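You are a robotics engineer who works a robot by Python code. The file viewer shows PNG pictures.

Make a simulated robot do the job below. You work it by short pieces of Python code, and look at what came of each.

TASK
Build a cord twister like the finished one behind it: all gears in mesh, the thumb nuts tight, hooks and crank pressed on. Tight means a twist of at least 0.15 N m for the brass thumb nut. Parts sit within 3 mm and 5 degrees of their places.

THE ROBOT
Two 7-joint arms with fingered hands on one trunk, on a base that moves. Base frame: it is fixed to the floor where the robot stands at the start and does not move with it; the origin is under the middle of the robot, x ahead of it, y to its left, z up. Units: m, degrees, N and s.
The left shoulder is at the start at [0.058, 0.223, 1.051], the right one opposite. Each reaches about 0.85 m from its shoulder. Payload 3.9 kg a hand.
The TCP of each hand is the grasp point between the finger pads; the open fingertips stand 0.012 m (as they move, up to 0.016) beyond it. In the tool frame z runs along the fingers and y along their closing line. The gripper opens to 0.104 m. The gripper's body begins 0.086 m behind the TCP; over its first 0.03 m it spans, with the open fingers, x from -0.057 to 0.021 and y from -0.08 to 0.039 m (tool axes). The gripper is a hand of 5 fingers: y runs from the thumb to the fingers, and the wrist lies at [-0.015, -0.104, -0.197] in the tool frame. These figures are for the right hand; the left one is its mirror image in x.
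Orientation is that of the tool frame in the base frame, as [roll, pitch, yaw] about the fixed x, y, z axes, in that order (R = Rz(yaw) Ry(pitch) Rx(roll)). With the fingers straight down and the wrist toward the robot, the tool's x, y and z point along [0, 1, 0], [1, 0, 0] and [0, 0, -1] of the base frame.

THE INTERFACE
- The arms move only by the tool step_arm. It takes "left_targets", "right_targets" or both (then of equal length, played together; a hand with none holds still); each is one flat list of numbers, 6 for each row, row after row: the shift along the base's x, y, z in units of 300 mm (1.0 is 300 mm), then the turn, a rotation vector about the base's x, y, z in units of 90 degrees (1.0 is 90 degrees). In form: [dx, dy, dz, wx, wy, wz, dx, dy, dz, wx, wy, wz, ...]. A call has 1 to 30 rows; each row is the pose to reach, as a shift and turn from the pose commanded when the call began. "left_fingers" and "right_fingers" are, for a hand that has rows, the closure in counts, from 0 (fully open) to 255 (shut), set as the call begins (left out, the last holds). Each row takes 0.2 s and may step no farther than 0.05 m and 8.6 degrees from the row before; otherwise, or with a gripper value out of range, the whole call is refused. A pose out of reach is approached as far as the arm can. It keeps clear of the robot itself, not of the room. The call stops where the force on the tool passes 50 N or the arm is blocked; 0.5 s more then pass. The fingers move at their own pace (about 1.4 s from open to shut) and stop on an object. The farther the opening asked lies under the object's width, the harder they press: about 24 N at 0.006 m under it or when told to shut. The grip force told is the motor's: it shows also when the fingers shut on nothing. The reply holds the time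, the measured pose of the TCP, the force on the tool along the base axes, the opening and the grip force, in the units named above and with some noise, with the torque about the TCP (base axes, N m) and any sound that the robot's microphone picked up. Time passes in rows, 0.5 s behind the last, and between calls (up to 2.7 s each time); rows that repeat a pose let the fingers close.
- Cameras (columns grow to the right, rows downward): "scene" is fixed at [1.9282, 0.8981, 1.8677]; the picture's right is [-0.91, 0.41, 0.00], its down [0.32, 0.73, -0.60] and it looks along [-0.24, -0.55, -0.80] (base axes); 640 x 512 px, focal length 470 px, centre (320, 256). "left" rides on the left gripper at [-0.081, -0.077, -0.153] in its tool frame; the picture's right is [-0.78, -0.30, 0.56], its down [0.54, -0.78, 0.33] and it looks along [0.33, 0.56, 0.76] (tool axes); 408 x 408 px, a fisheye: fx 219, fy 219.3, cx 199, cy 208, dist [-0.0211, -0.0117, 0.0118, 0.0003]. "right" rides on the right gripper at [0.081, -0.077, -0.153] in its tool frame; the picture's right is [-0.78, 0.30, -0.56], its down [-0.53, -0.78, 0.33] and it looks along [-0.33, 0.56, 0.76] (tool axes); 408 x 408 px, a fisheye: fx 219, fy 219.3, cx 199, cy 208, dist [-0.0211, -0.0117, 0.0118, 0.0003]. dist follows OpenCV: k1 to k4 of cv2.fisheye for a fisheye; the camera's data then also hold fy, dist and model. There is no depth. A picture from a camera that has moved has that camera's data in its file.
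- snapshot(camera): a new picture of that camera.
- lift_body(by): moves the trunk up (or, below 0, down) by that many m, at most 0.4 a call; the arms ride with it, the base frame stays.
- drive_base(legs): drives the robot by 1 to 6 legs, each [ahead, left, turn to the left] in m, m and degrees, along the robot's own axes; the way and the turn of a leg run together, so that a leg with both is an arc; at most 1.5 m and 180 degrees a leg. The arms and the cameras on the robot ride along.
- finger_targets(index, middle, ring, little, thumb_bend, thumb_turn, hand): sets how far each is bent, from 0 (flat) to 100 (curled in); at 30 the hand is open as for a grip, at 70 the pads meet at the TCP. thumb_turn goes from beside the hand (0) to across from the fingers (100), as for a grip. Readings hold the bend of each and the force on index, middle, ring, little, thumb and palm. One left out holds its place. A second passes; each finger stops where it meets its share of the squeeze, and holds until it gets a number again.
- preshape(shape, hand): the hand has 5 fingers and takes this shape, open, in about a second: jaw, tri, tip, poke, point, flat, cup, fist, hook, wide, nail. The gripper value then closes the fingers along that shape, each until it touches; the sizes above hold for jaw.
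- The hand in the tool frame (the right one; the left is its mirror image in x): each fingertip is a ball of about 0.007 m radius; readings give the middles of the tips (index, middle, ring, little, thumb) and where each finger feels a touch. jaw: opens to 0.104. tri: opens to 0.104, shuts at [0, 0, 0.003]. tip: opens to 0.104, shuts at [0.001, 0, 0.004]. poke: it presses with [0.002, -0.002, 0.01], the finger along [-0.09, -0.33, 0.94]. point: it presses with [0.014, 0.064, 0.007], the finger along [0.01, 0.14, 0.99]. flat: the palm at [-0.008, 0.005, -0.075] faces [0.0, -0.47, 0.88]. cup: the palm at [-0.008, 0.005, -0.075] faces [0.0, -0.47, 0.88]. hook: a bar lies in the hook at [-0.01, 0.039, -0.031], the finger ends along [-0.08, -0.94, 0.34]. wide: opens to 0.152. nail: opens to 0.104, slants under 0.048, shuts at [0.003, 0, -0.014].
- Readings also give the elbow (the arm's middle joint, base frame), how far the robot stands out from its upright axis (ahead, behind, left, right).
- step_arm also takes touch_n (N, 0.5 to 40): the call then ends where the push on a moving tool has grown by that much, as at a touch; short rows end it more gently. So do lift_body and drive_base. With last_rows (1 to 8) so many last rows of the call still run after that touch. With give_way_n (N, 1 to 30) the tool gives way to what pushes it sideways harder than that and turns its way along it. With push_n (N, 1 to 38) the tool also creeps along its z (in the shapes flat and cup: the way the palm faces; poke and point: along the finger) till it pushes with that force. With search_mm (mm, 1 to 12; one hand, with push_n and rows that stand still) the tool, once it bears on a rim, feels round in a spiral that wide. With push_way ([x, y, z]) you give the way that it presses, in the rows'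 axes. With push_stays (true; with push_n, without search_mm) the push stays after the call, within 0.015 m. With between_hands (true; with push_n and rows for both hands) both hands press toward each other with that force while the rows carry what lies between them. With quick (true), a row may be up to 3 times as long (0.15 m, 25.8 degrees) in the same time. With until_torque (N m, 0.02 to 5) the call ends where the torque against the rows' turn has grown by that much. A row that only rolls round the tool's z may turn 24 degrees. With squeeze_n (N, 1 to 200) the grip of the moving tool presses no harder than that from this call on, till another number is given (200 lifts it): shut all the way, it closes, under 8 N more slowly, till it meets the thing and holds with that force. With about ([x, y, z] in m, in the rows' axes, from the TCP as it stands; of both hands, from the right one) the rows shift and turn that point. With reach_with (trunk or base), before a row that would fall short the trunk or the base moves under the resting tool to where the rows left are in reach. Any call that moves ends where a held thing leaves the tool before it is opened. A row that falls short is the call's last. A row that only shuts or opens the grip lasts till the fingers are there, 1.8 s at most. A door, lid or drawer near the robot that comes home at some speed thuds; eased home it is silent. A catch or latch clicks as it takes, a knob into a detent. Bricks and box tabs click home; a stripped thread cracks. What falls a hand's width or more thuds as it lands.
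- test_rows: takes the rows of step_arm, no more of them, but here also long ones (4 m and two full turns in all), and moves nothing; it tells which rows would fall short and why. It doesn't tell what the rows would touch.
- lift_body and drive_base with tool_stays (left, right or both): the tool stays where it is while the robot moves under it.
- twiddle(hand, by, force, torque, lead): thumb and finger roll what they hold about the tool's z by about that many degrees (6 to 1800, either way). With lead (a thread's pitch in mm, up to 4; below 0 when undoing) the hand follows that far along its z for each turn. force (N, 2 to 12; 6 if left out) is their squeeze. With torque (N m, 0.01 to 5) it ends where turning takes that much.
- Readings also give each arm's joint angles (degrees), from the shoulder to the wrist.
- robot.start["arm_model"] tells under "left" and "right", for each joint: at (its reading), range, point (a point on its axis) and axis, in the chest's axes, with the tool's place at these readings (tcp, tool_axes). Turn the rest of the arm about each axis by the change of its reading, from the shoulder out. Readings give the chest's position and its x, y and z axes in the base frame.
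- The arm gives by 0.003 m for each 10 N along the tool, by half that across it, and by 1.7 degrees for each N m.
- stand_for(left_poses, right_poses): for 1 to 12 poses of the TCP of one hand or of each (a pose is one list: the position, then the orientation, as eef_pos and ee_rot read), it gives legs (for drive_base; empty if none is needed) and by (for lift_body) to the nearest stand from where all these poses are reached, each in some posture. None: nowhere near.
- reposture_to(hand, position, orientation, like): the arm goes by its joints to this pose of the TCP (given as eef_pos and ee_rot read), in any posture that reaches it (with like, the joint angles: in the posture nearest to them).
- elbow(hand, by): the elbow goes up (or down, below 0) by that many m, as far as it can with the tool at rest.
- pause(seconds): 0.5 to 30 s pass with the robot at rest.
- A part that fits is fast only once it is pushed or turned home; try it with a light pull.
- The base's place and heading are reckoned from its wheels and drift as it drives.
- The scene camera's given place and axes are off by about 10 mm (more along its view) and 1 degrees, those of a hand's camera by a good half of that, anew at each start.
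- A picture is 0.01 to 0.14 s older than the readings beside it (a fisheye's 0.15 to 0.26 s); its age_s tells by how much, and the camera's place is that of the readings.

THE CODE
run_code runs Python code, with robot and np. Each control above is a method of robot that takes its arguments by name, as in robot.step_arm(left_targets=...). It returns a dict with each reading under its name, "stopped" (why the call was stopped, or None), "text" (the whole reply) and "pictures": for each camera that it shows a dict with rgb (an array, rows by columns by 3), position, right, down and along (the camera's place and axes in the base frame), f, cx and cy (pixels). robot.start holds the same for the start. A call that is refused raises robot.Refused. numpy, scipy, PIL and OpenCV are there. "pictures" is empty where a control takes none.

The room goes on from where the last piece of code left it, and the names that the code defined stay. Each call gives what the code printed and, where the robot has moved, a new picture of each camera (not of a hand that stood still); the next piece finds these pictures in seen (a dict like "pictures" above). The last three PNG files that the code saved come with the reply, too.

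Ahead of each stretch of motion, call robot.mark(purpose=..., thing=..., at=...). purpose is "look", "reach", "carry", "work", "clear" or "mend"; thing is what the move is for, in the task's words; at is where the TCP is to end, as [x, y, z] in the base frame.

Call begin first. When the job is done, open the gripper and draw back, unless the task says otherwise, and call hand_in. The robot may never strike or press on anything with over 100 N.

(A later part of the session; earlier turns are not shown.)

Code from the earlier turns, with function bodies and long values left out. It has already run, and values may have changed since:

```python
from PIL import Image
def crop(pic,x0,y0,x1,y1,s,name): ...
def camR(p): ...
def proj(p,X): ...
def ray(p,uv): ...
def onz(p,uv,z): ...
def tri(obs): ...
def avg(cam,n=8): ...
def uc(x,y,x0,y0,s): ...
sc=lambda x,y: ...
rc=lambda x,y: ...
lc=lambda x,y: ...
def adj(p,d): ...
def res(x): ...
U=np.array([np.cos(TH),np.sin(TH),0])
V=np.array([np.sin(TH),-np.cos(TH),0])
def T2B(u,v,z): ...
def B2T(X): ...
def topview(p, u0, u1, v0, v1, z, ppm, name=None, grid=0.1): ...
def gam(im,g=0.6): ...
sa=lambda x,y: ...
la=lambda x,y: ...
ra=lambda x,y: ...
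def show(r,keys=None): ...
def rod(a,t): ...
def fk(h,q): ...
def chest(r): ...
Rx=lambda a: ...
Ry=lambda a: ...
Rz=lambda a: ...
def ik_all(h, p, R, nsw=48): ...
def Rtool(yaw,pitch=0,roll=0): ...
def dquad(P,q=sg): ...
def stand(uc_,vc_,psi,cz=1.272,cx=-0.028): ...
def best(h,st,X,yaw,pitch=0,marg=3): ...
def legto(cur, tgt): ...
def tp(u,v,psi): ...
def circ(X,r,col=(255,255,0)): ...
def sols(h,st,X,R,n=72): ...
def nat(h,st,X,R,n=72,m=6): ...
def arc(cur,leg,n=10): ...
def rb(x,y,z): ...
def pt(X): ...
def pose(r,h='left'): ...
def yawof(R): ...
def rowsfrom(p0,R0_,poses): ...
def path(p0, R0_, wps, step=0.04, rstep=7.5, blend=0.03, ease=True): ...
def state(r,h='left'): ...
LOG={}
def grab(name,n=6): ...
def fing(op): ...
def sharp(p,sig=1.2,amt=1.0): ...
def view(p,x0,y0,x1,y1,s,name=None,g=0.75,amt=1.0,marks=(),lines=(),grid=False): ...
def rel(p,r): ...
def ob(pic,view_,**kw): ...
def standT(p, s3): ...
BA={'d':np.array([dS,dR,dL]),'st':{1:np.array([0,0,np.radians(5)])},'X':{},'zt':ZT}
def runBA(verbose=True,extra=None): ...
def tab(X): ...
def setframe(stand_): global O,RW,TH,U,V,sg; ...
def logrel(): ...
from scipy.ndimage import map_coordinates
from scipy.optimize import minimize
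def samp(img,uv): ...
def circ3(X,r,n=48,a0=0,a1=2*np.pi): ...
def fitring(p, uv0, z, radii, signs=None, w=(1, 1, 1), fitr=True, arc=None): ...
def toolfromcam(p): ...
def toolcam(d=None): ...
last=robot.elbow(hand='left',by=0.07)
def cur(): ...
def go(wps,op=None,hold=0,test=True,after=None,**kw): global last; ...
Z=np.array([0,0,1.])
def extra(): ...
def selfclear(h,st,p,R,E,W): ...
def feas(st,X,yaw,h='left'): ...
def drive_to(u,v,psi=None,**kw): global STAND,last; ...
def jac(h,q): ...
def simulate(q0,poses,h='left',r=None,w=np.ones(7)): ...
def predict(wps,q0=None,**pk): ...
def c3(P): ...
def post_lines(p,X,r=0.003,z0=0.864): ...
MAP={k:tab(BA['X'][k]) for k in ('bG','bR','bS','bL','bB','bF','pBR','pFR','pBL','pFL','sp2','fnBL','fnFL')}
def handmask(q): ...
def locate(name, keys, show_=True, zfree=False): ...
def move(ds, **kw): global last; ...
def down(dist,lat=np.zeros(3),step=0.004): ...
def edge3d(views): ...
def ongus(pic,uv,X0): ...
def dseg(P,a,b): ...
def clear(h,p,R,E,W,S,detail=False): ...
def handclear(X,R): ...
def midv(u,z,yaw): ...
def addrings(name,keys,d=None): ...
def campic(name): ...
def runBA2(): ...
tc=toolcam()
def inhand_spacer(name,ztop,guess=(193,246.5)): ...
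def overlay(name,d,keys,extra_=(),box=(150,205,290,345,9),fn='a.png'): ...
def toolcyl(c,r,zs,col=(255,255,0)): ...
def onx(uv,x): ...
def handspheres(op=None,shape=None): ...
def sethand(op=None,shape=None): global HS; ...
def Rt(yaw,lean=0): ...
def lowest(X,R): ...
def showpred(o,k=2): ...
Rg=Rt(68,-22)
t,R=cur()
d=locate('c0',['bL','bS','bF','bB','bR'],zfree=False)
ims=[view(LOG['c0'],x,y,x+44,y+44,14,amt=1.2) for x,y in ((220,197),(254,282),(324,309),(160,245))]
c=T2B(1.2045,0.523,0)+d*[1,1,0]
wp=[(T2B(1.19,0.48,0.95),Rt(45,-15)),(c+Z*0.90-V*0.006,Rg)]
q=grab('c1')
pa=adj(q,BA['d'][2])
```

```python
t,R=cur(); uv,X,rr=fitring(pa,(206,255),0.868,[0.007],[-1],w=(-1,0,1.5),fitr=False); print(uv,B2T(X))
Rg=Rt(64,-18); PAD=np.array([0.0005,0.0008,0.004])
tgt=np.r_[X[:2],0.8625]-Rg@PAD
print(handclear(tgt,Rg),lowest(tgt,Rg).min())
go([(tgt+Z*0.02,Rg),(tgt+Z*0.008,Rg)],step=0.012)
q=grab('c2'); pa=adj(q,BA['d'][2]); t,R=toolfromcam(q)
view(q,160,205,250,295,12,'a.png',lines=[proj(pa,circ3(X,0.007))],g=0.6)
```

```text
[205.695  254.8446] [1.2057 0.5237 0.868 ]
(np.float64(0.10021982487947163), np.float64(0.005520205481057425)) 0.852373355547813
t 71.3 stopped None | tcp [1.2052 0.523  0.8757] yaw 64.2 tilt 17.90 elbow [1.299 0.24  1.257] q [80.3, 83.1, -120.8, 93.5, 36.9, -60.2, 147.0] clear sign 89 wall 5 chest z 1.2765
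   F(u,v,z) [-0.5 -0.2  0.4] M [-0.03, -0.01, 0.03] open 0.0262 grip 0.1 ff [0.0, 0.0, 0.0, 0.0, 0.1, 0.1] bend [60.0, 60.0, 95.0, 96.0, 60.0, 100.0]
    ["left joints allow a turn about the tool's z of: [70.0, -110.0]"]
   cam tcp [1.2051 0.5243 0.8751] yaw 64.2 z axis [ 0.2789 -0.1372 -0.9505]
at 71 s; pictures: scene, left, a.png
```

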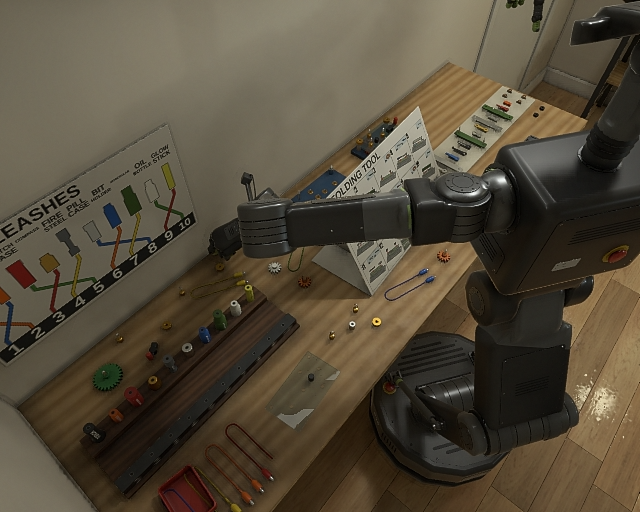

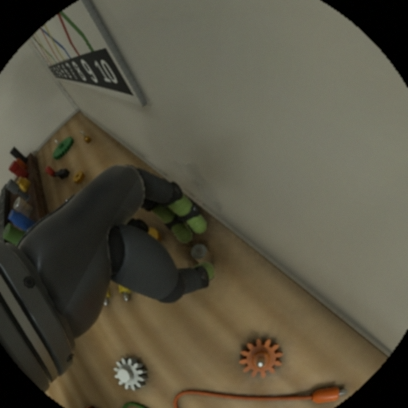

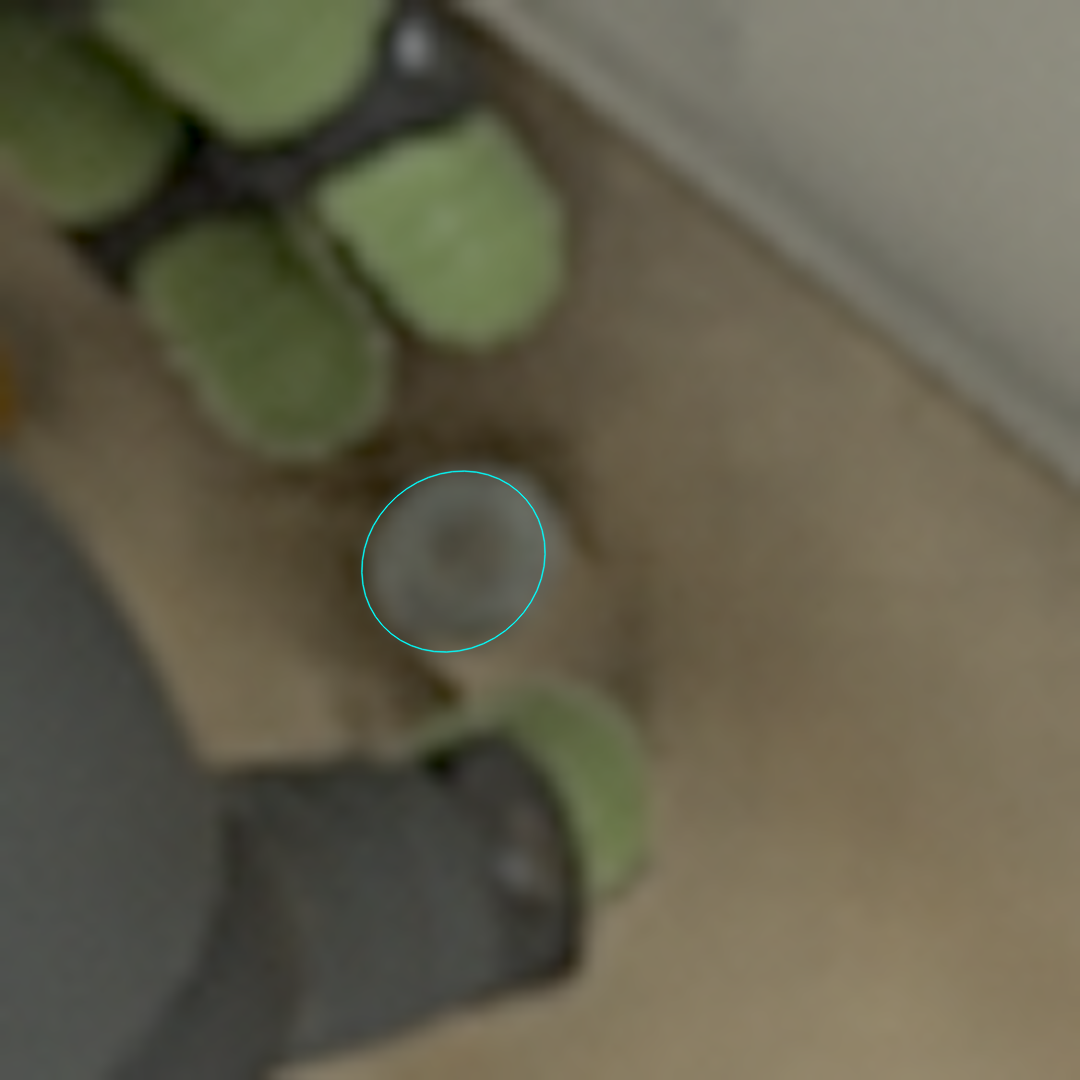

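```python
X=onz(pa,uc(465,552,160,205,12),0.868); t,R=cur(); lat=X-(t+R@PAD); lat[2]=0; print(lat)
move(down(0.009,lat,0.003),touch_n=2.5)
q=grab('c3',4)
move([np.zeros(3)],left_fingers=255,squeeze_n=5); print(last['left_fingertips'])
q=grab('c4'); 
Image.fromarray(np.hstack([view(LOG[k],170,215,235,285,10,g=0.6) for k in ('c3','c4')])).save('a.png')
```

```text
[-0.0003  0.0005  0.    ]
t 72.2 stopped None | tcp [1.2037 0.5233 0.8662] yaw 64.2 tilt 18.00 elbow [1.295 0.243 1.254] q [79.0, 82.0, -121.2, 92.5, 36.4, -59.3, 148.6] clear sign 89 wall 5 chest z 1.2765
   F(u,v,z) [ 0.7 -0.1 -0.5] M [-0.01, 0.0, -0.03] open 0.0262 grip 0.1 ff [0.0, 0.0, 0.0, 0.0, 0.0, 0.0] bend [60.0, 60.0, 95.0, 96.0, 60.0, 100.0]
    ["left joints allow a turn about the tool's z of: [70.0, -120.0]"]
   cam tcp [1.2045 0.522  0.8657] dz read -9.5
t 73.5 stopped None | tcp [1.2037 0.5233 0.8667] yaw 64.2 tilt 18.10 elbow [1.295 0.243 1.254] q [79.0, 82.1, -121.1, 92.6, 36.4, -59.3, 148.5] clear sign 89 wall 5 chest z 1.2765
   F(u,v,z) [ 0.  -0.1  0.1] M [-0.01, 0.0, 0.02] open 0.0057 grip 3.0 ff [1.8, 1.6, 0.0, 0.1, 2.9, 0.0] bend [68.0, 69.0, 96.0, 97.0, 66.0, 100.0]
    ["left joints allow a turn about the tool's z of: [70.0, -120.0]", 'left_mean force: [-0.15, -0.25, 0.34]', 'left_touch: [[-0.0061, 0.0034, 0.0031], [0.0039, 0.0055, 0.0072], -, -, [0.0011, -0.0064, 0.003]]']
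   cam tcp [1.2052 0.5229 0.8662] dz read 0.5
[[-0.0089, 0.0085, 0.0036], [0.0087, 0.0076, 0.0038], [0.0251, -0.0072, -0.056], [0.0367, -0.0085, -0.0634], [0.0005, -0.0126, 0.003]]
at 74 s; pictures: scene, left, a.png
```

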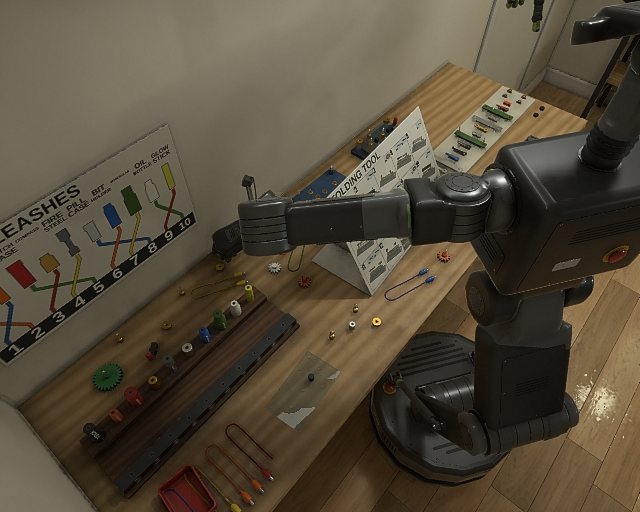

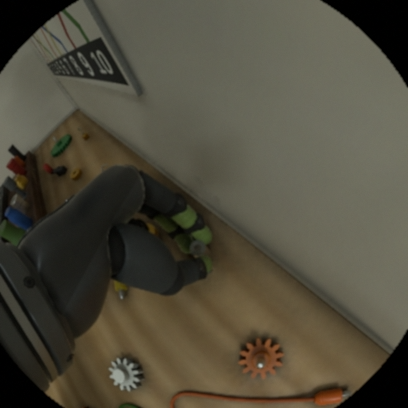

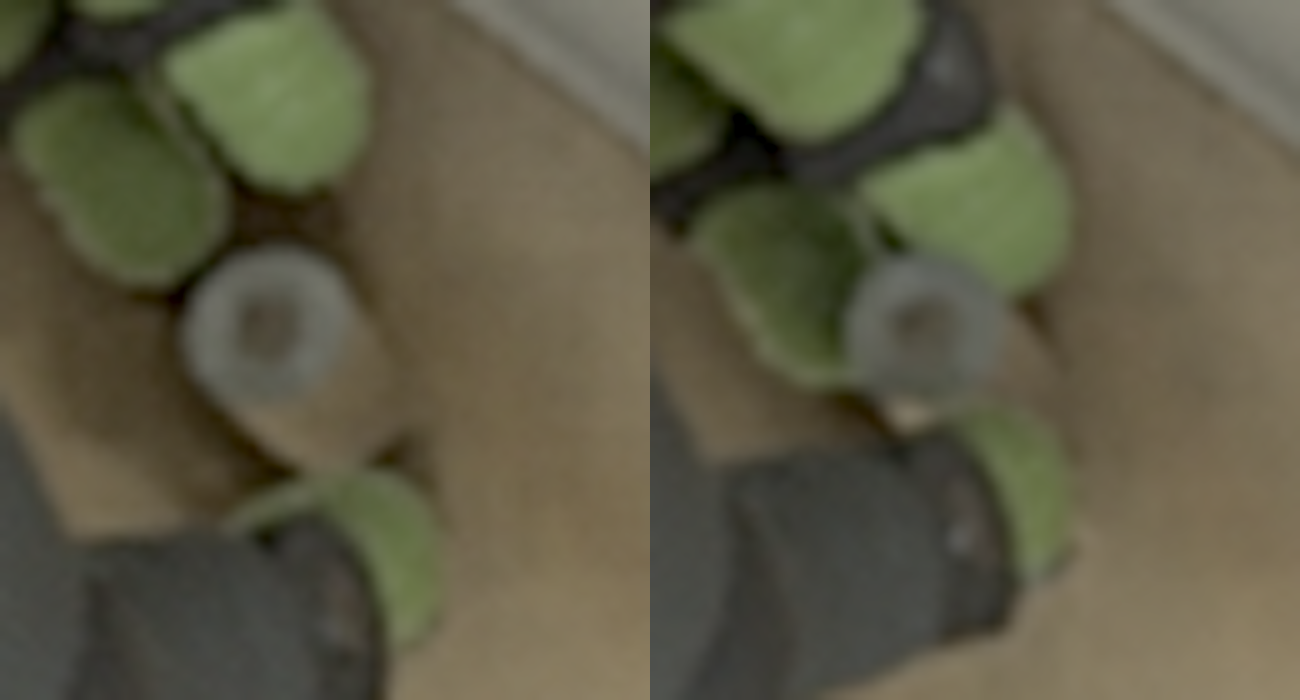

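```python
sethand(0.012)
t,R=cur(); pa=adj(LOG['c4'],BA['d'][2]); Xtop=onz(pa,uc(927-650,330,170,215,10),0.868); TOP=R.T@(Xtop-t); AX=R.T@(-Z); print('top in tool',TOP,'axis',AX)
Rp=Rt(45,-18); tgt=T2B(*MAP['pBL'][:2],0.902+0.018)-Rp@TOP
wp=[(t+Z*0.03-V*0.004,R),(T2B(1.16,0.50,0.94),Rt(58,-18)),(tgt+Z*0.018+U*0.03,Rp),(tgt,Rp)]
o=predict(wp,blend=0.015); showpred(o,3); showpred(simulate(o[-1][0],[(tgt-Z*0.037,Rp)]))
robot.mark(purpose='carry',thing='third spacer to the rear left post',at=list(tgt-Z*0.037))
go(wp,blend=0.015); print(last['left_fingertips'])
q=grab('c5'); view(q,150,200,330,380,7,'a.png',g=0.65,grid=True)
```

```text
top in tool [-0.0024 -0.0006 -0.0012] axis [0.3105 0.0021 0.9506]
pred: min sign 21 wall 12 maxerr 0.0001 end q [  83.   59. -114.  102.   39.  -77.  147.] elbow [1.187 0.313 1.247] end sign 21
   [  81   84 -120   95   37  -62  146] [1.31 0.23 1.26] [87. 12.] 0.0000
   [  87   84 -116  109   37  -73  141] [1.3  0.24 1.26] [38. 28.] 0.0000
   [  86   68 -115  107   38  -77  144] [1.23 0.29 1.26] [24. 26.] 0.0000
   [  83   59 -114  102   39  -77  147] [1.19 0.31 1.25] [21. 25.] 0.0000
   [  79   57 -115   98   37  -74  151] [1.17 0.32 1.23] [18. 25.] 0.0000
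   [  79   57 -115   98   37  -74  151] [1.17 0.32 1.23] [18. 25.] 0.0000
t 75.8 stopped None | tcp [0.9477 0.4975 0.9191] yaw 44.8 tilt 18.00 elbow [1.193 0.31  1.24 ] q [81.7, 60.4, -111.5, 103.2, 38.2, -78.5, 146.3] clear sign 20 wall 26 chest z 1.2739
   F(u,v,z) [ 0.3 -0.3  0.5] M [-0.01, -0.01, -0.01] open 0.0045 grip 3.0 ff [2.2, 1.6, 0.1, 0.1, 3.1, 0.1] bend [68.0, 70.0, 100.0, 100.0, 67.0, 100.0]
    ["left joints allow a turn about the tool's z of: [360.0, -60.0]", 'left_touch: [[-0.0071, 0.0046, 0.0029], [0.0036, 0.0041, 0.0049], -, -, [0.0001, -0.0075, 0.0034]]']
   cam tcp [0.9498 0.4985 0.9162] yaw 45.0 z axis [ 0.218  -0.2181 -0.9513]
[[-0.0089, 0.0085, 0.0036], [0.0093, 0.0071, 0.004], [0.0251, -0.005, -0.0619], [0.0373, -0.0077, -0.0676], [0.0005, -0.0126, 0.003]]
at 76 s; pictures: scene, left, a.png
```

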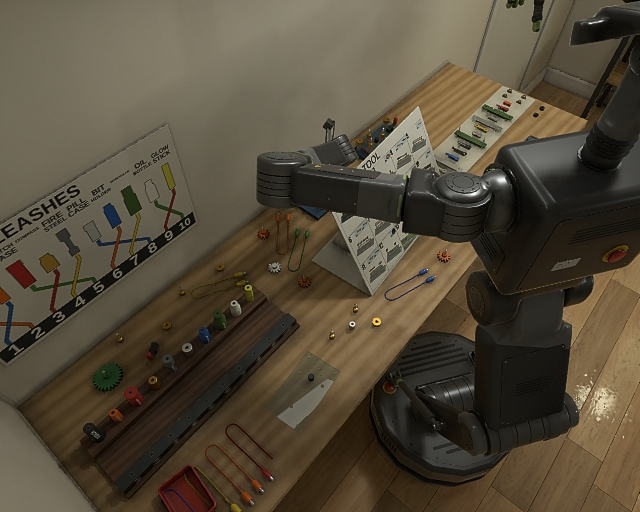

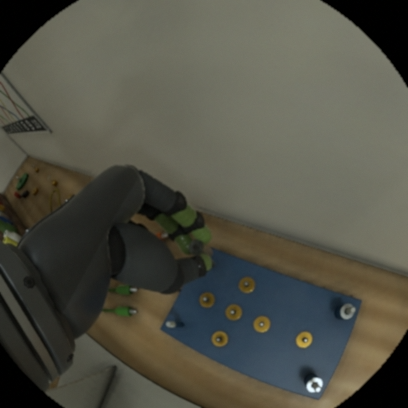

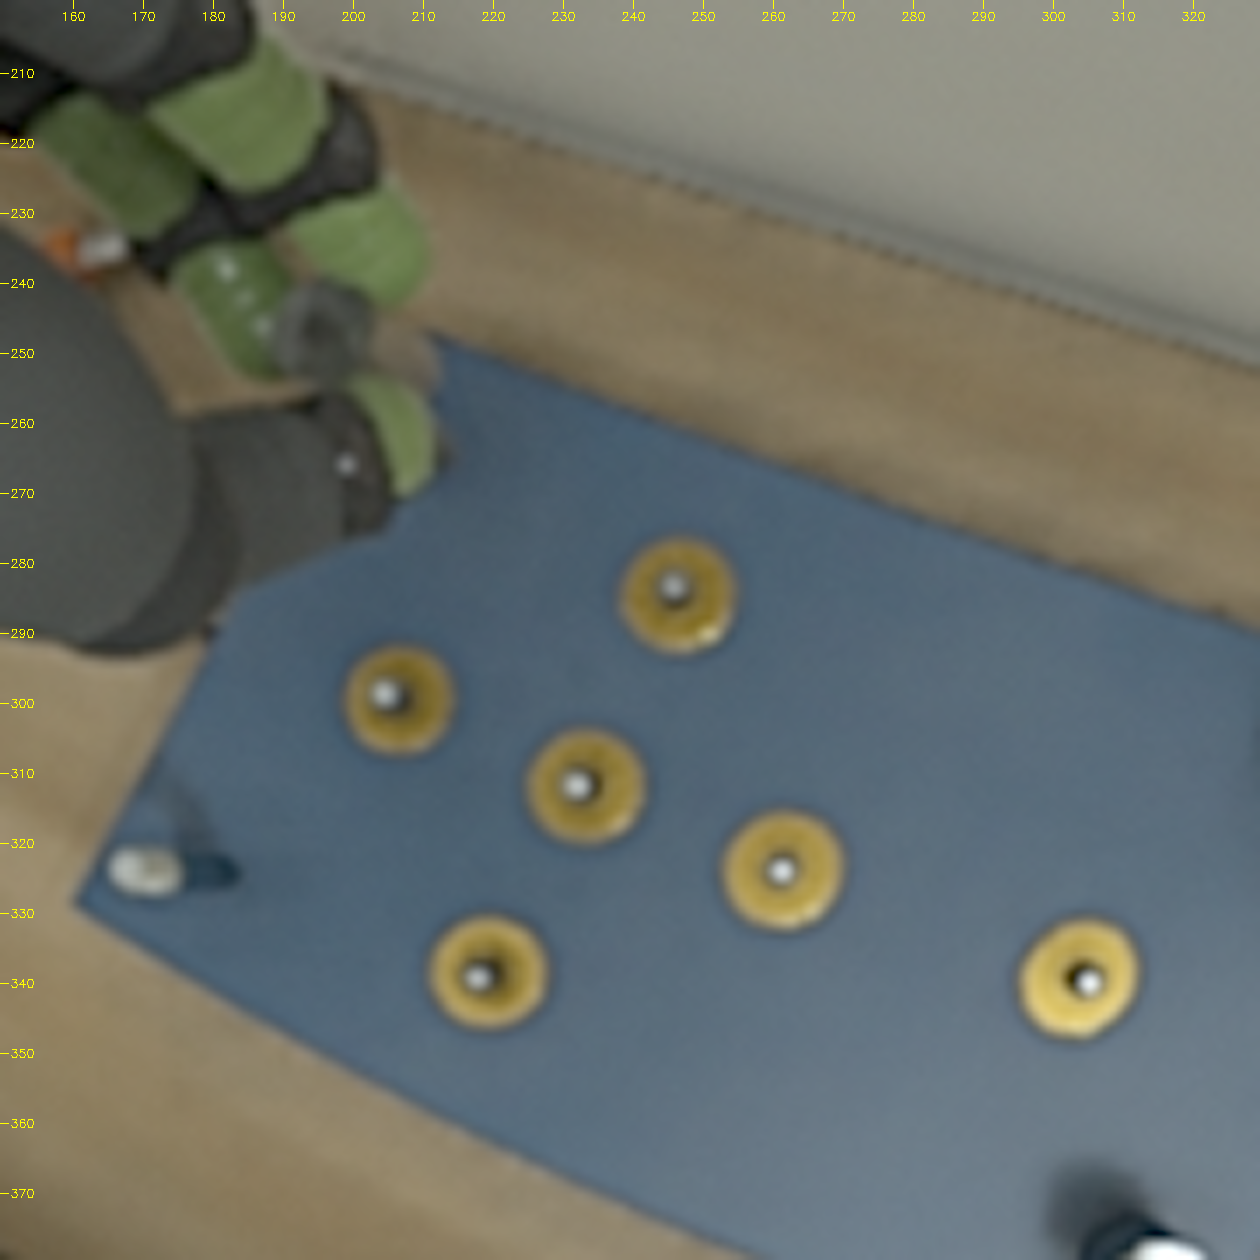

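```python
d=locate('c5',['bL','bS','bF','bB','bR','bG'],zfree=True); q=LOG['c5']; t,R_=toolfromcam(q); pa=adj(q,BA['d'][2])
def circax(c,ax,r,n=48):
    ax=np.asarray(ax,float); ax=ax/np.linalg.norm(ax); a=np.cross(ax,[0,1,0]); a/=np.linalg.norm(a); b=np.cross(ax,a); th=np.linspace(0,2*np.pi,n)
    return np.asarray(c)+r*(np.cos(th)[:,None]*a+np.sin(th)[:,None]*b)
def cyl(mid,ax,r,s0,s1,col): ax=np.asarray(ax)/np.linalg.norm(ax); return [(proj(tc,circax(mid+ax*s,ax,r)),col) for s in (s0,s1)]
mid=TOP+AX*0.0055
ims=[view(LOG['c4'],180,228,222,270,15,g=0.6,amt=1.5,lines=cyl(mid,AX,0.007,-0.0055,0.0125,(255,255,0))),
view(q,180,228,222,270,15,g=0.6,amt=1.5,lines=cyl(mid,AX,0.007,-0.0055,0.0125,(255,255,0))),
view(q,180,228,222,270,15,g=0.6,amt=1.5),
view(q,180,228,222,270,15,g=0.6,amt=1.5,lines=cyl(mid,[0,0,1],0.007,-0.0055,0.0125,(0,255,255)))]
Image.fromarray(np.vstack([np.hstack(ims[:2]),np.hstack(ims[2:])])).save('a.png'); print(mid)
```

```text
map shift (u,v,z) mm [ 1.86  0.66 -0.01] {'bL': ([0.06, -0.07], np.float64(7.9)), 'bS': ([0.11, 0.08], np.float64(8.0)), 'bF': ([-0.15, 0.0], np.float64(8.0)), 'bB': ([0.27, -0.13], np.float64(8.0)), 'bR': ([-0.12, 0.01], np.float64(7.9)), 'bG': ([-0.08, 0.08], np.float64(7.9))}
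[-0.0007 -0.0006  0.0041]
at 76 s; pictures: a.png
```

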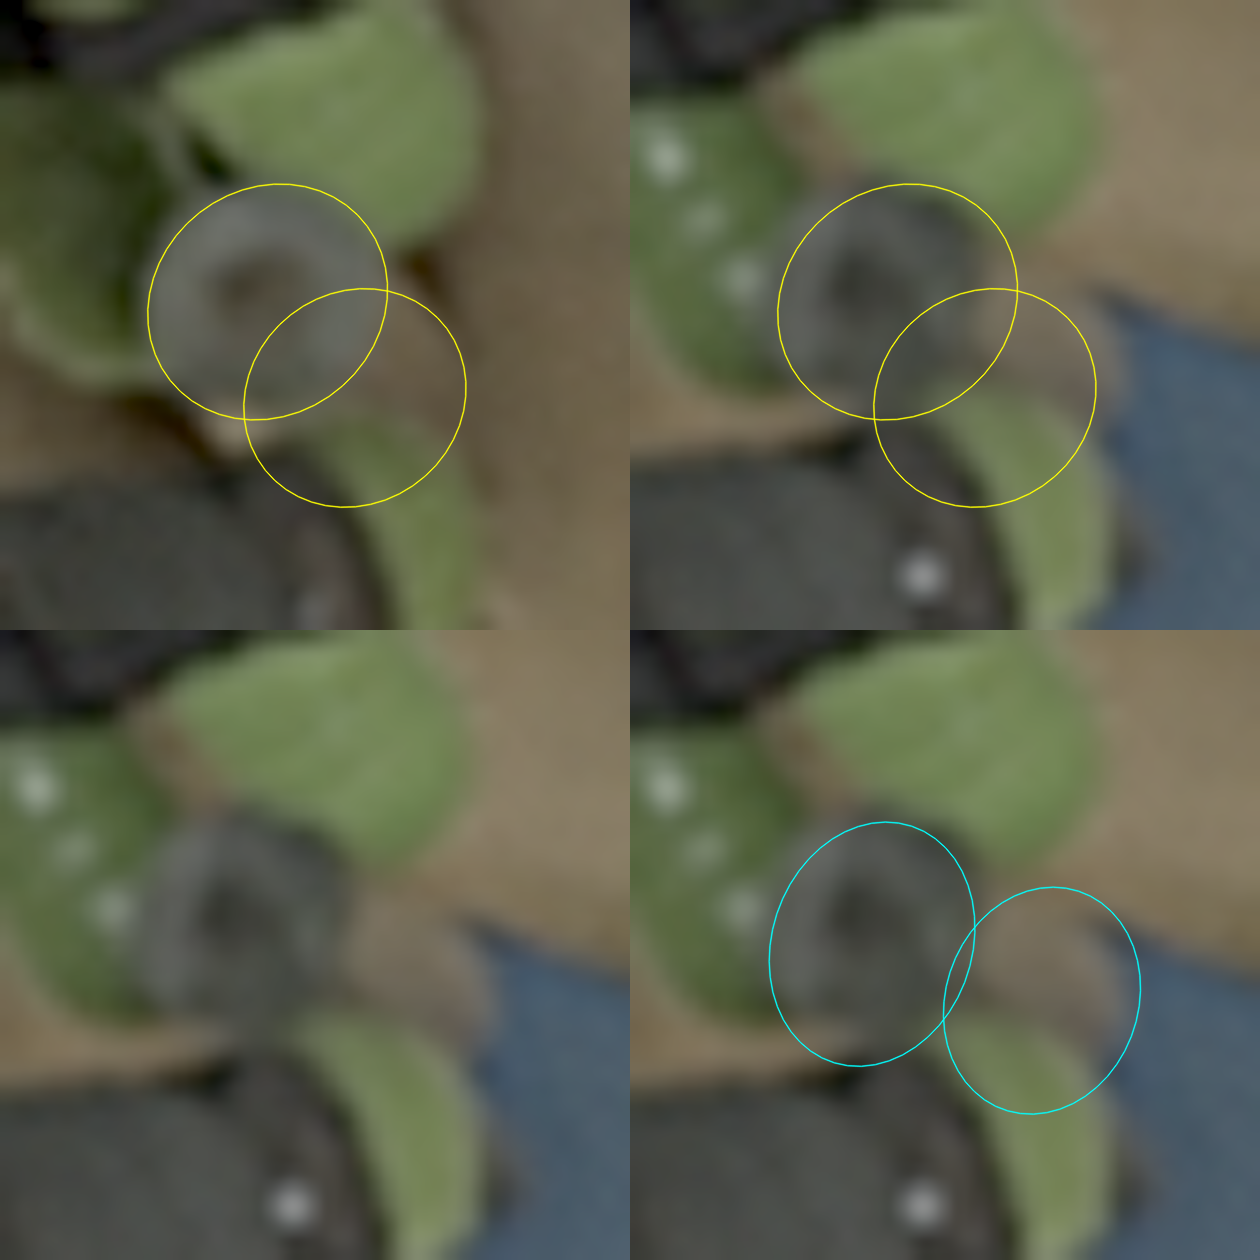

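```python
t,R=cur(); Rp=Rt(45,-3); BOT=np.array([0.0004,0.0002,0.0165]); tgt=T2B(*MAP['pBL'][:2],0.9015)+d-Rp@BOT
predict([(tgt,Rp)])
go([(tgt,Rp)],rstep=6); print(last['left_fingertips'])
q=grab('c6'); d=locate('c6',['bL','bS','bF','bB','bR','bG'],zfree=True); t,R_=toolfromcam(q); pa=adj(q,BA['d'][2]); pt_=R_.T@(T2B(*MAP['pBL'])+d-t); print('post in tool',pt_)
mid=np.array([0.0,0.0,0.004]); up=R_.T@(-Z)
PL=post_lines(pa,T2B(*MAP['pBL'])+d)
ims=[view(q,180,228,228,274,14,g=0.6,amt=1.5),view(q,180,228,228,274,14,g=0.6,amt=1.5,lines=cyl(mid,up,0.007,-0.0055,0.0125,(255,255,0))+PL)]
Image.fromarray(np.hstack(ims)).save('a.png')
```

```text
pred: min sign 30 wall 19 maxerr 0.0000 end q [  84.   53. -111.   93.   52.  -85.  132.] elbow [1.153 0.325 1.246] end sign 54
t 77.6 stopped None | tcp [0.9463 0.4997 0.9194] yaw 44.8 tilt 3.11 elbow [1.156 0.324 1.253] q [84.7, 53.5, -111.5, 93.5, 52.3, -84.7, 131.7] clear sign 54 wall 18 chest z 1.2765
   F(u,v,z) [-0.8 -0.4  0.7] M [0.0, -0.02, 0.01] open 0.0047 grip 3.2 ff [2.8, 1.5, 0.0, 0.1, 3.5, 0.0] bend [68.0, 70.0, 100.0, 100.0, 66.0, 100.0]
    ["left joints allow a turn about the tool's z of: [90.0, -80.0]", 'left_touch: [[-0.0066, 0.0053, 0.0024], [0.0042, 0.0036, 0.005], -, -, [-0.0004, -0.0061, 0.0034]]']
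   cam tcp [0.9472 0.4987 0.9186] yaw 44.8 z axis [ 0.0369 -0.0416 -0.9985]
[[-0.0102, 0.0094, 0.0037], [0.0093, 0.0071, 0.004], [0.0251, -0.005, -0.0619], [0.0373, -0.0077, -0.0676], [-0.0006, -0.0125, 0.0031]]
map shift (u,v,z) mm [ 0.47  0.79 -0.28] {'bL': ([-0.05, -0.0], np.float64(8.0)), 'bS': ([0.11, 0.07], np.float64(7.9)), 'bF': ([-0.1, -0.01], np.float64(8.0)), 'bB': ([0.17, -0.03], np.float64(7.9)), 'bR': ([-0.12, 0.09], np.float64(8.0)), 'bG': ([0.01, -0.12], np.float64(7.9))}
post in tool [0.0003 0.0005 0.0229]
at 78 s; pictures: scene, left, a.png
```

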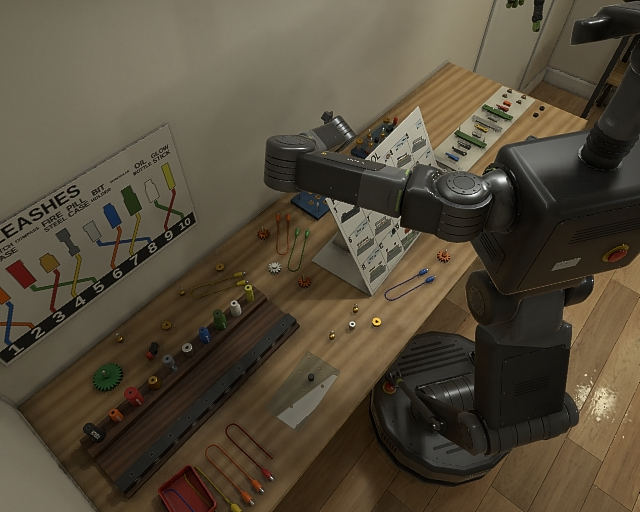

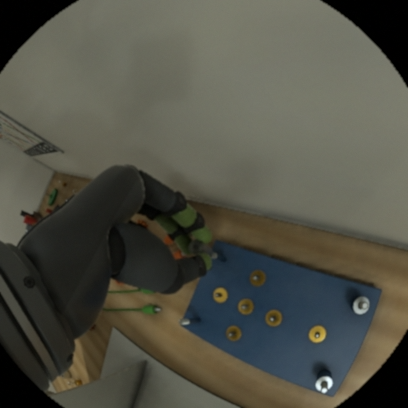

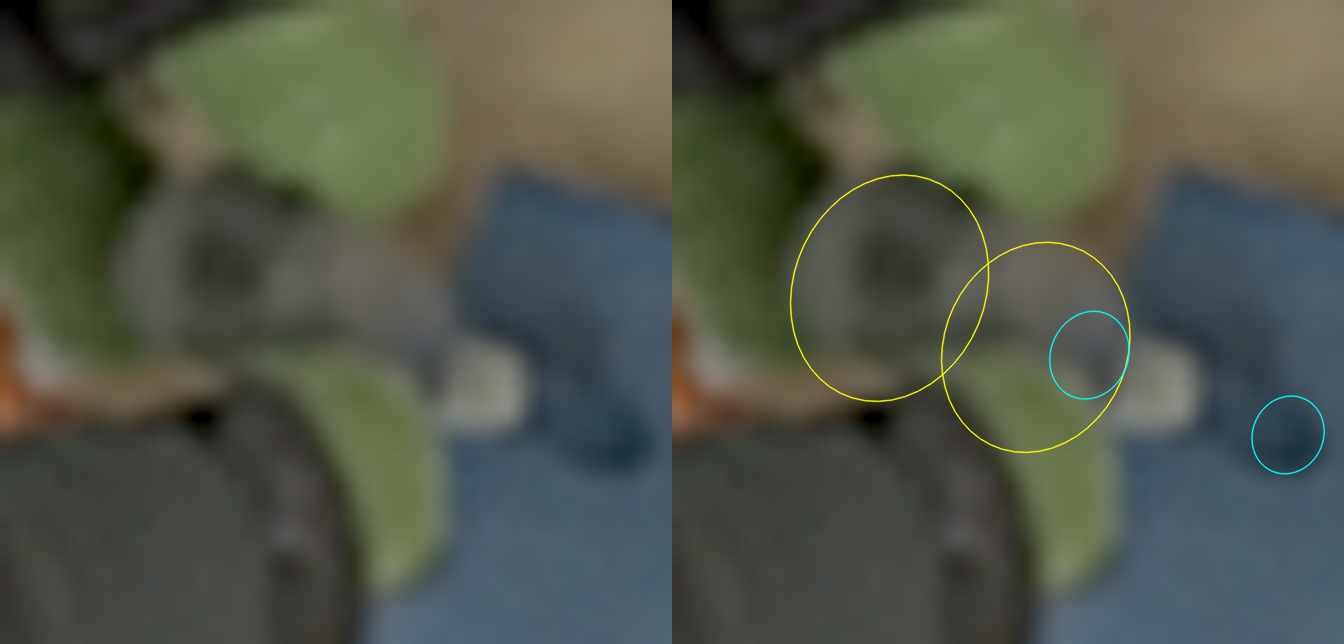

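```python
lat=R_@np.array([0,-0.0003,0]); lat[2]=0
move(down(0.041,lat),touch_n=3.5); print(last['left_fingertips'])
q=grab('c7'); d=locate('c7',['bS','bF','bB','bR','bG'],zfree=True); t,R_=toolfromcam(q); print('post in tool',R_.T@(T2B(*MAP['pBL'])+d-t))
view(q,160,205,250,295,12,'a.png',amt=1.2,g=0.6)
```

```text
t 80.5 stopped stopped in row 11 (left hand): the force on the tool changed by as much as was asked; the commanded pose now lies on the row's line, as far along as the tool got | tcp [0.9453 0.4982 0.8809] yaw 44.8 tilt 3.11 elbow [1.141 0.326 1.236] q [80.8, 50.9, -113.1, 89.5, 50.7, -80.7, 134.1] clear sign 42 wall 19 chest z 1.2769
   F(u,v,z) [-0.2 -0.1  0.3] M [0.0, 0.02, 0.0] open 0.0039 grip 4.6 ff [4.1, 2.3, 0.0, 0.0, 4.6, 0.0] bend [68.0, 70.0, 100.0, 100.0, 67.0, 100.0]
    ["left joints allow a turn about the tool's z of: [90.0, -80.0]", "stopped in row 11 (left hand): the force on the tool changed by as much as was asked; the commanded pose now lies on the row's line, as far along as the tool got", 'left_touch: [[-0.0049, 0.0041, 0.0037], [0.0048, 0.0034, 0.0041], -, -, [0.0003, -0.0066, 0.0034]]']
   cam tcp [0.9465 0.5001 0.8809] dz read -38.5
[[-0.0088, 0.0079, 0.0041], [0.0093, 0.0071, 0.004], [0.025, -0.0046, -0.0631], [0.0365, -0.0063, -0.0673], [0.0002, -0.0115, 0.0033]]
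map shift (u,v,z) mm [0.25 2.18 0.56] {'bS': ([0.11, 0.12], np.float64(8.0)), 'bF': ([-0.18, -0.06], np.float64(8.1)), 'bB': ([0.27, -0.08], np.float64(8.0)), 'bR': ([-0.15, 0.08], np.float64(8.0)), 'bG': ([-0.01, -0.05], np.float64(7.9))}
post in tool [-0.0015  0.0008 -0.0155]
at 81 s; pictures: scene, left, a.png
```

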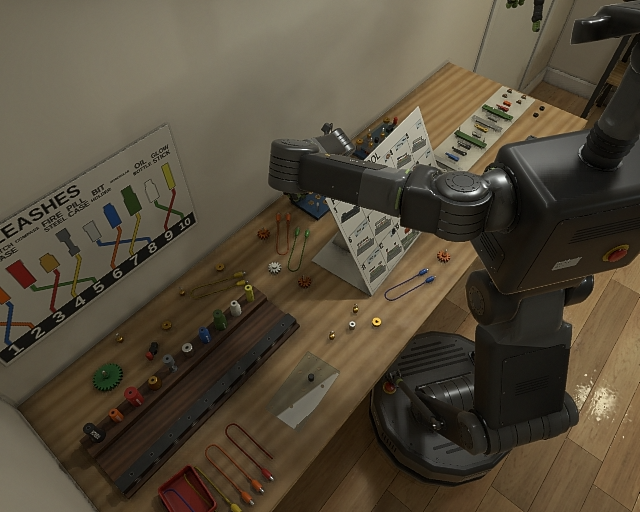

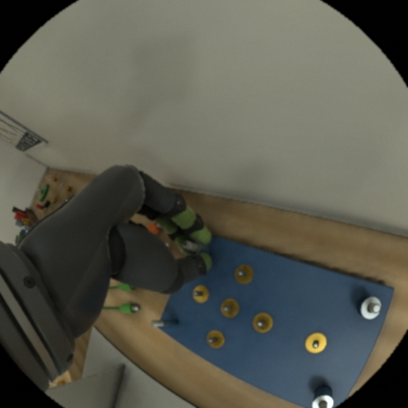

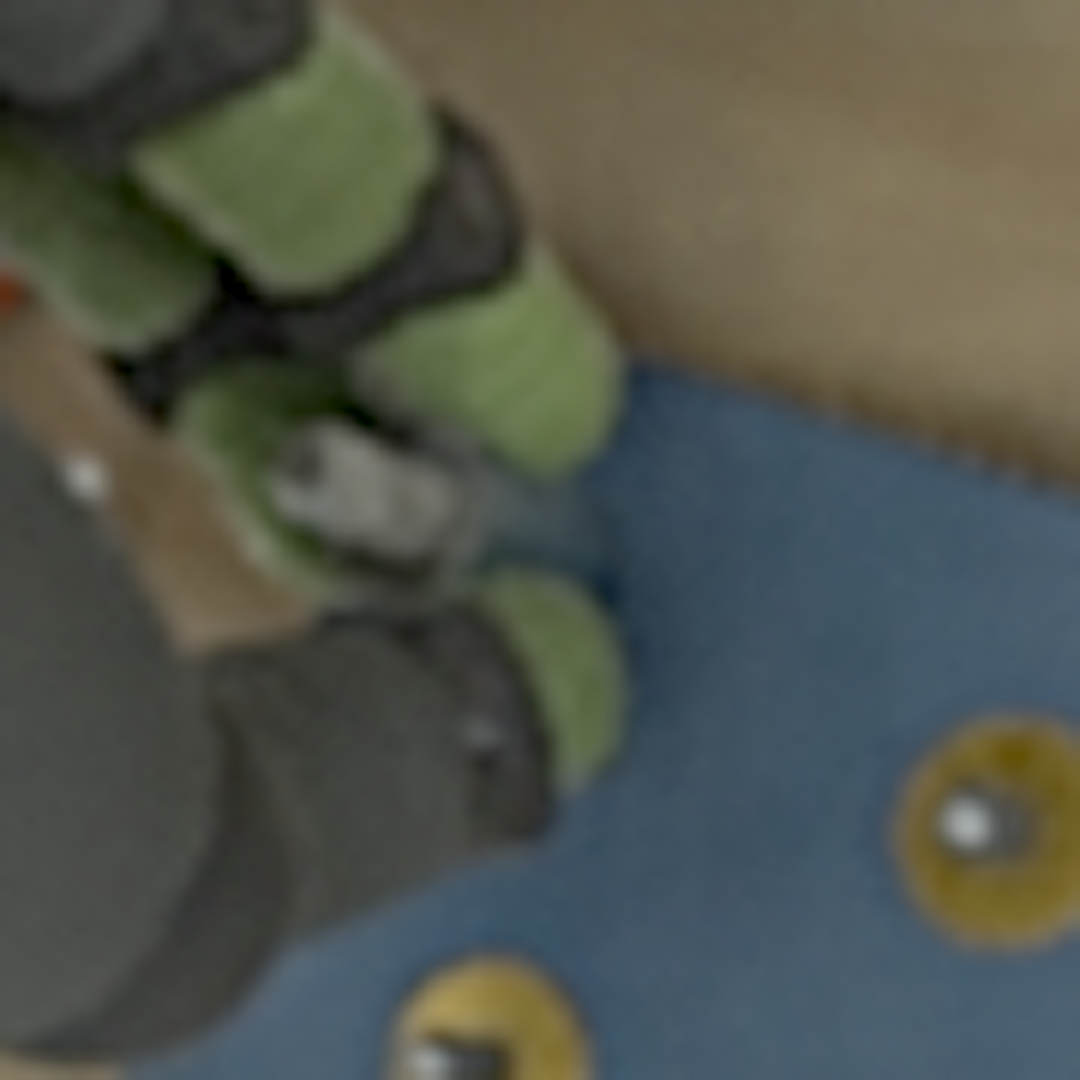

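```python
def cam(name,d=np.zeros(3)):
    p=adj(LOG[name],BA['d'][2]); p['position']=p['position']-d; return p
ims=[view(LOG[k],x,y,x+48,y+48,12,amt=1.2,grid=True,g=0.65) for k,x,y in (('c2',106,350),('c2',237,333),('c0',252,280),('c0',218,195))]
Image.fromarray(np.vstack([np.hstack(ims[:2]),np.hstack(ims[2:])])).save('a.png')
ims=[view(LOG[k],x,y,x+60,y+60,10,amt=1.2,grid=True,g=0.65) for k,x,y in (('b10',115,115),('b6',110,100),('b8',100,105),('c0',320,0))]
Image.fromarray(np.vstack([np.hstack(ims[:2]),np.hstack(ims[2:])])).save('b.png')
```

```text
at 81 s; pictures: a.png, b.png
```

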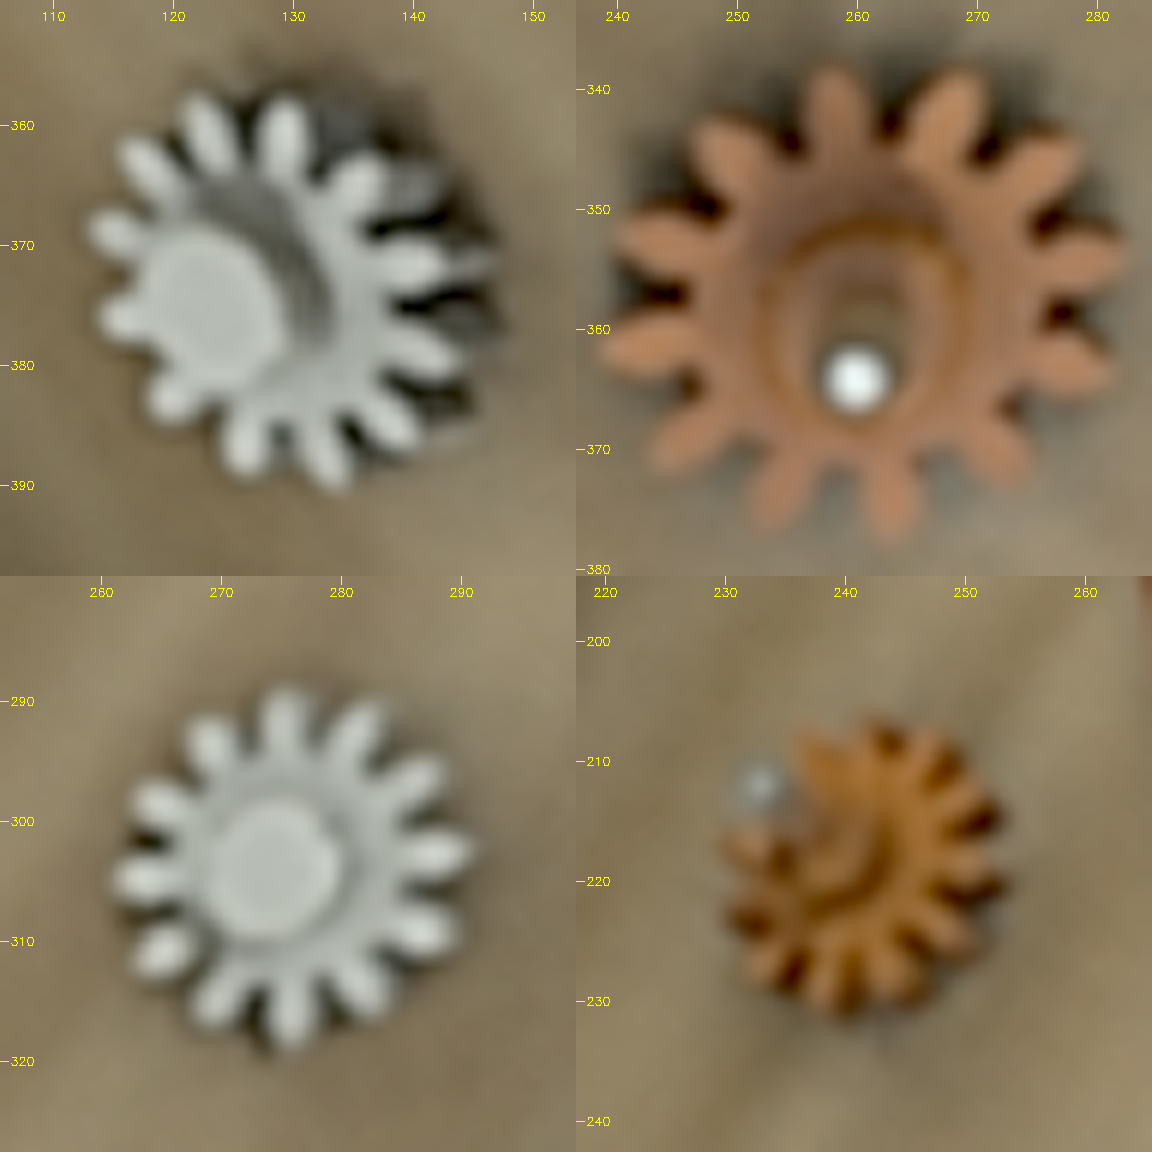

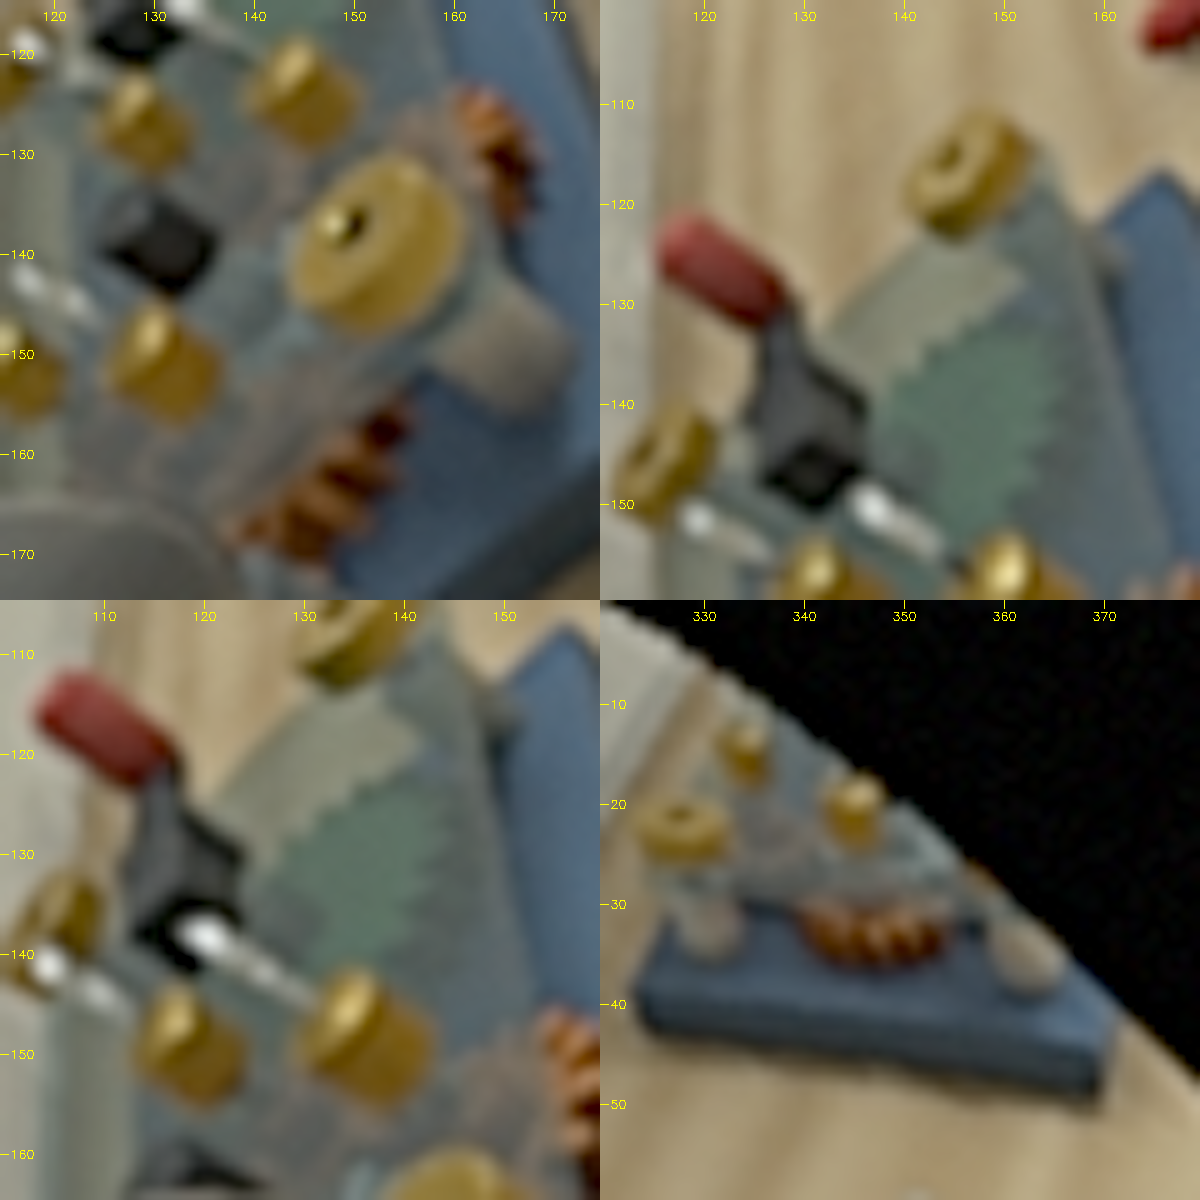

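```python
def fitgear(p,uv0,z,n=12,rr=(0.0135,0.0145,0.0155,0.0162),w=(1,1,1),mask=None,zfree=False):
    img=p['rgbf']@np.array(w,float); X0=onz(p,uv0,z); a=np.linspace(0,2*np.pi,n*12,endpoint=False); rr=np.array(rr)
    D=np.cos(a)[:,None]*V+np.sin(a)[:,None]*U   # angle as the hand's yaw: 0 = to the wall, + = to the left
    def c(x):
        X=X0+np.r_[x[:2],0]*1e-3
        uv=proj(p,X+rr[:,None,None]*D[None]); I=map_coordinates(img,[uv[...,1],uv[...,0]],order=1,mode='nearest')
        k=12; Ip=np.concatenate([I[:,-k:],I,I[:,:k]],1); I=I-np.stack([np.convolve(r,np.ones(k)/k,'same') for r in Ip])[:,k:-k]
        if mask is not None: I=I*mask(uv)
        I=np.sign(I)*np.sqrt(np.abs(I))
        return (I*np.exp(1j*n*a)).mean()
    best=min((minimize(lambda x:-abs(c(x)),x0,method='Nelder-Mead',options=dict(xatol=0.01,fatol=1e-5,initial_simplex=x0+np.r_[np.zeros((1,2)),0.7*np.eye(2)])) for x0 in (np.zeros(2),)),key=lambda s:s.fun)
    return X0+np.r_[best.x,0]*1e-3,np.degrees(np.angle(c(best.x)))/n,-best.fun
def gearline(X,ph,n=12,m=0.0025):
    rp=n*m/2; pts_=[]
    for i in range(n):
        a0=np.radians(ph)+2*np.pi*i/n
        for r,hw in ((rp-1.25*m,0.0017),(rp-0.3*m,0.0018),(rp+m,0.0005),(rp+m,-0.0005),(rp-0.3*m,-0.0018),(rp-1.25*m,-0.0017)):
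            a=a0-hw/r; pts_.append(X+r*(np.cos(a)*V+np.sin(a)*U))
    return np.array(pts_+pts_[:1])
def height_on(p,uv,X):
    # where the ray passes the vertical through X
    d_=ray(p,uv); s_=((X-p['position'])[:2]@d_[:2])/(d_[:2]@d_[:2]); P=p['position']+s_*d_; return P[2],np.linalg.norm((P-X)[:2])
d0=locate('c0',['bL','bS','bF','bB','bR'],False)
ims=[]
for k,uv,w,box,hub in (('c2',(128.2,374),(0,0,1),(106,350),(123,374.8)),('c2',(260.5,358),(1,0,-0.5),(237,333),(260,364.2)),('c0',(275.8,303.8),(0,0,1),(252,280),(274,304)),('c0',(240.6,218.8),(1,0,-0.5),(218,195),(233,212))):
    p=cam(k,d0 if k=='c0' else np.zeros(3))
    X,ph,sc_=fitgear(p,uv,0.858,w=w); print(k,B2T(X),'phase %.1f score %.2f'%(ph,sc_),height_on(p,hub,X),proj(p,X))
    zz=height_on(p,hub,X)[0]
    ims.append(view(LOG[k],box[0],box[1],box[0]+48,box[1]+48,12,amt=1.2,g=0.65,lines=[proj(p,gearline(X,ph)),(proj(p,circ3(np.r_[X[:2],0.865],0.007)),(255,255,0)),(proj(p,circ3(np.r_[X[:2],0.85],0.0175)),(255,0,255))]))
Image.fromarray(np.vstack([np.hstack(ims[:2]),np.hstack(ims[2:])])).save('a.png')
```

```text
c2 [1.1675 0.388  0.858 ] phase 8.9 score 3.51 (np.float64(0.8653589149936233), np.float64(0.0003090673106051723)) [127.5381 374.0626]
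c2 [1.1023 0.4938 0.858 ] phase -6.7 score 2.90 (np.float64(0.8838580554754473), np.float64(0.00017145355827105898)) [260.6709 358.1243]
c0 [1.1678 0.3862 0.858 ] phase 9.3 score 3.30 (np.float64(0.8652497862605516), np.float64(0.00024340041249547753)) [275.5937 303.829 ]
c0 [1.1031 0.4917 0.858 ] phase -6.5 score 1.27 (np.float64(0.8805808997893169), np.float64(0.0003035447751519457)) [240.0601 217.5857]
at 81 s; pictures: a.png
```

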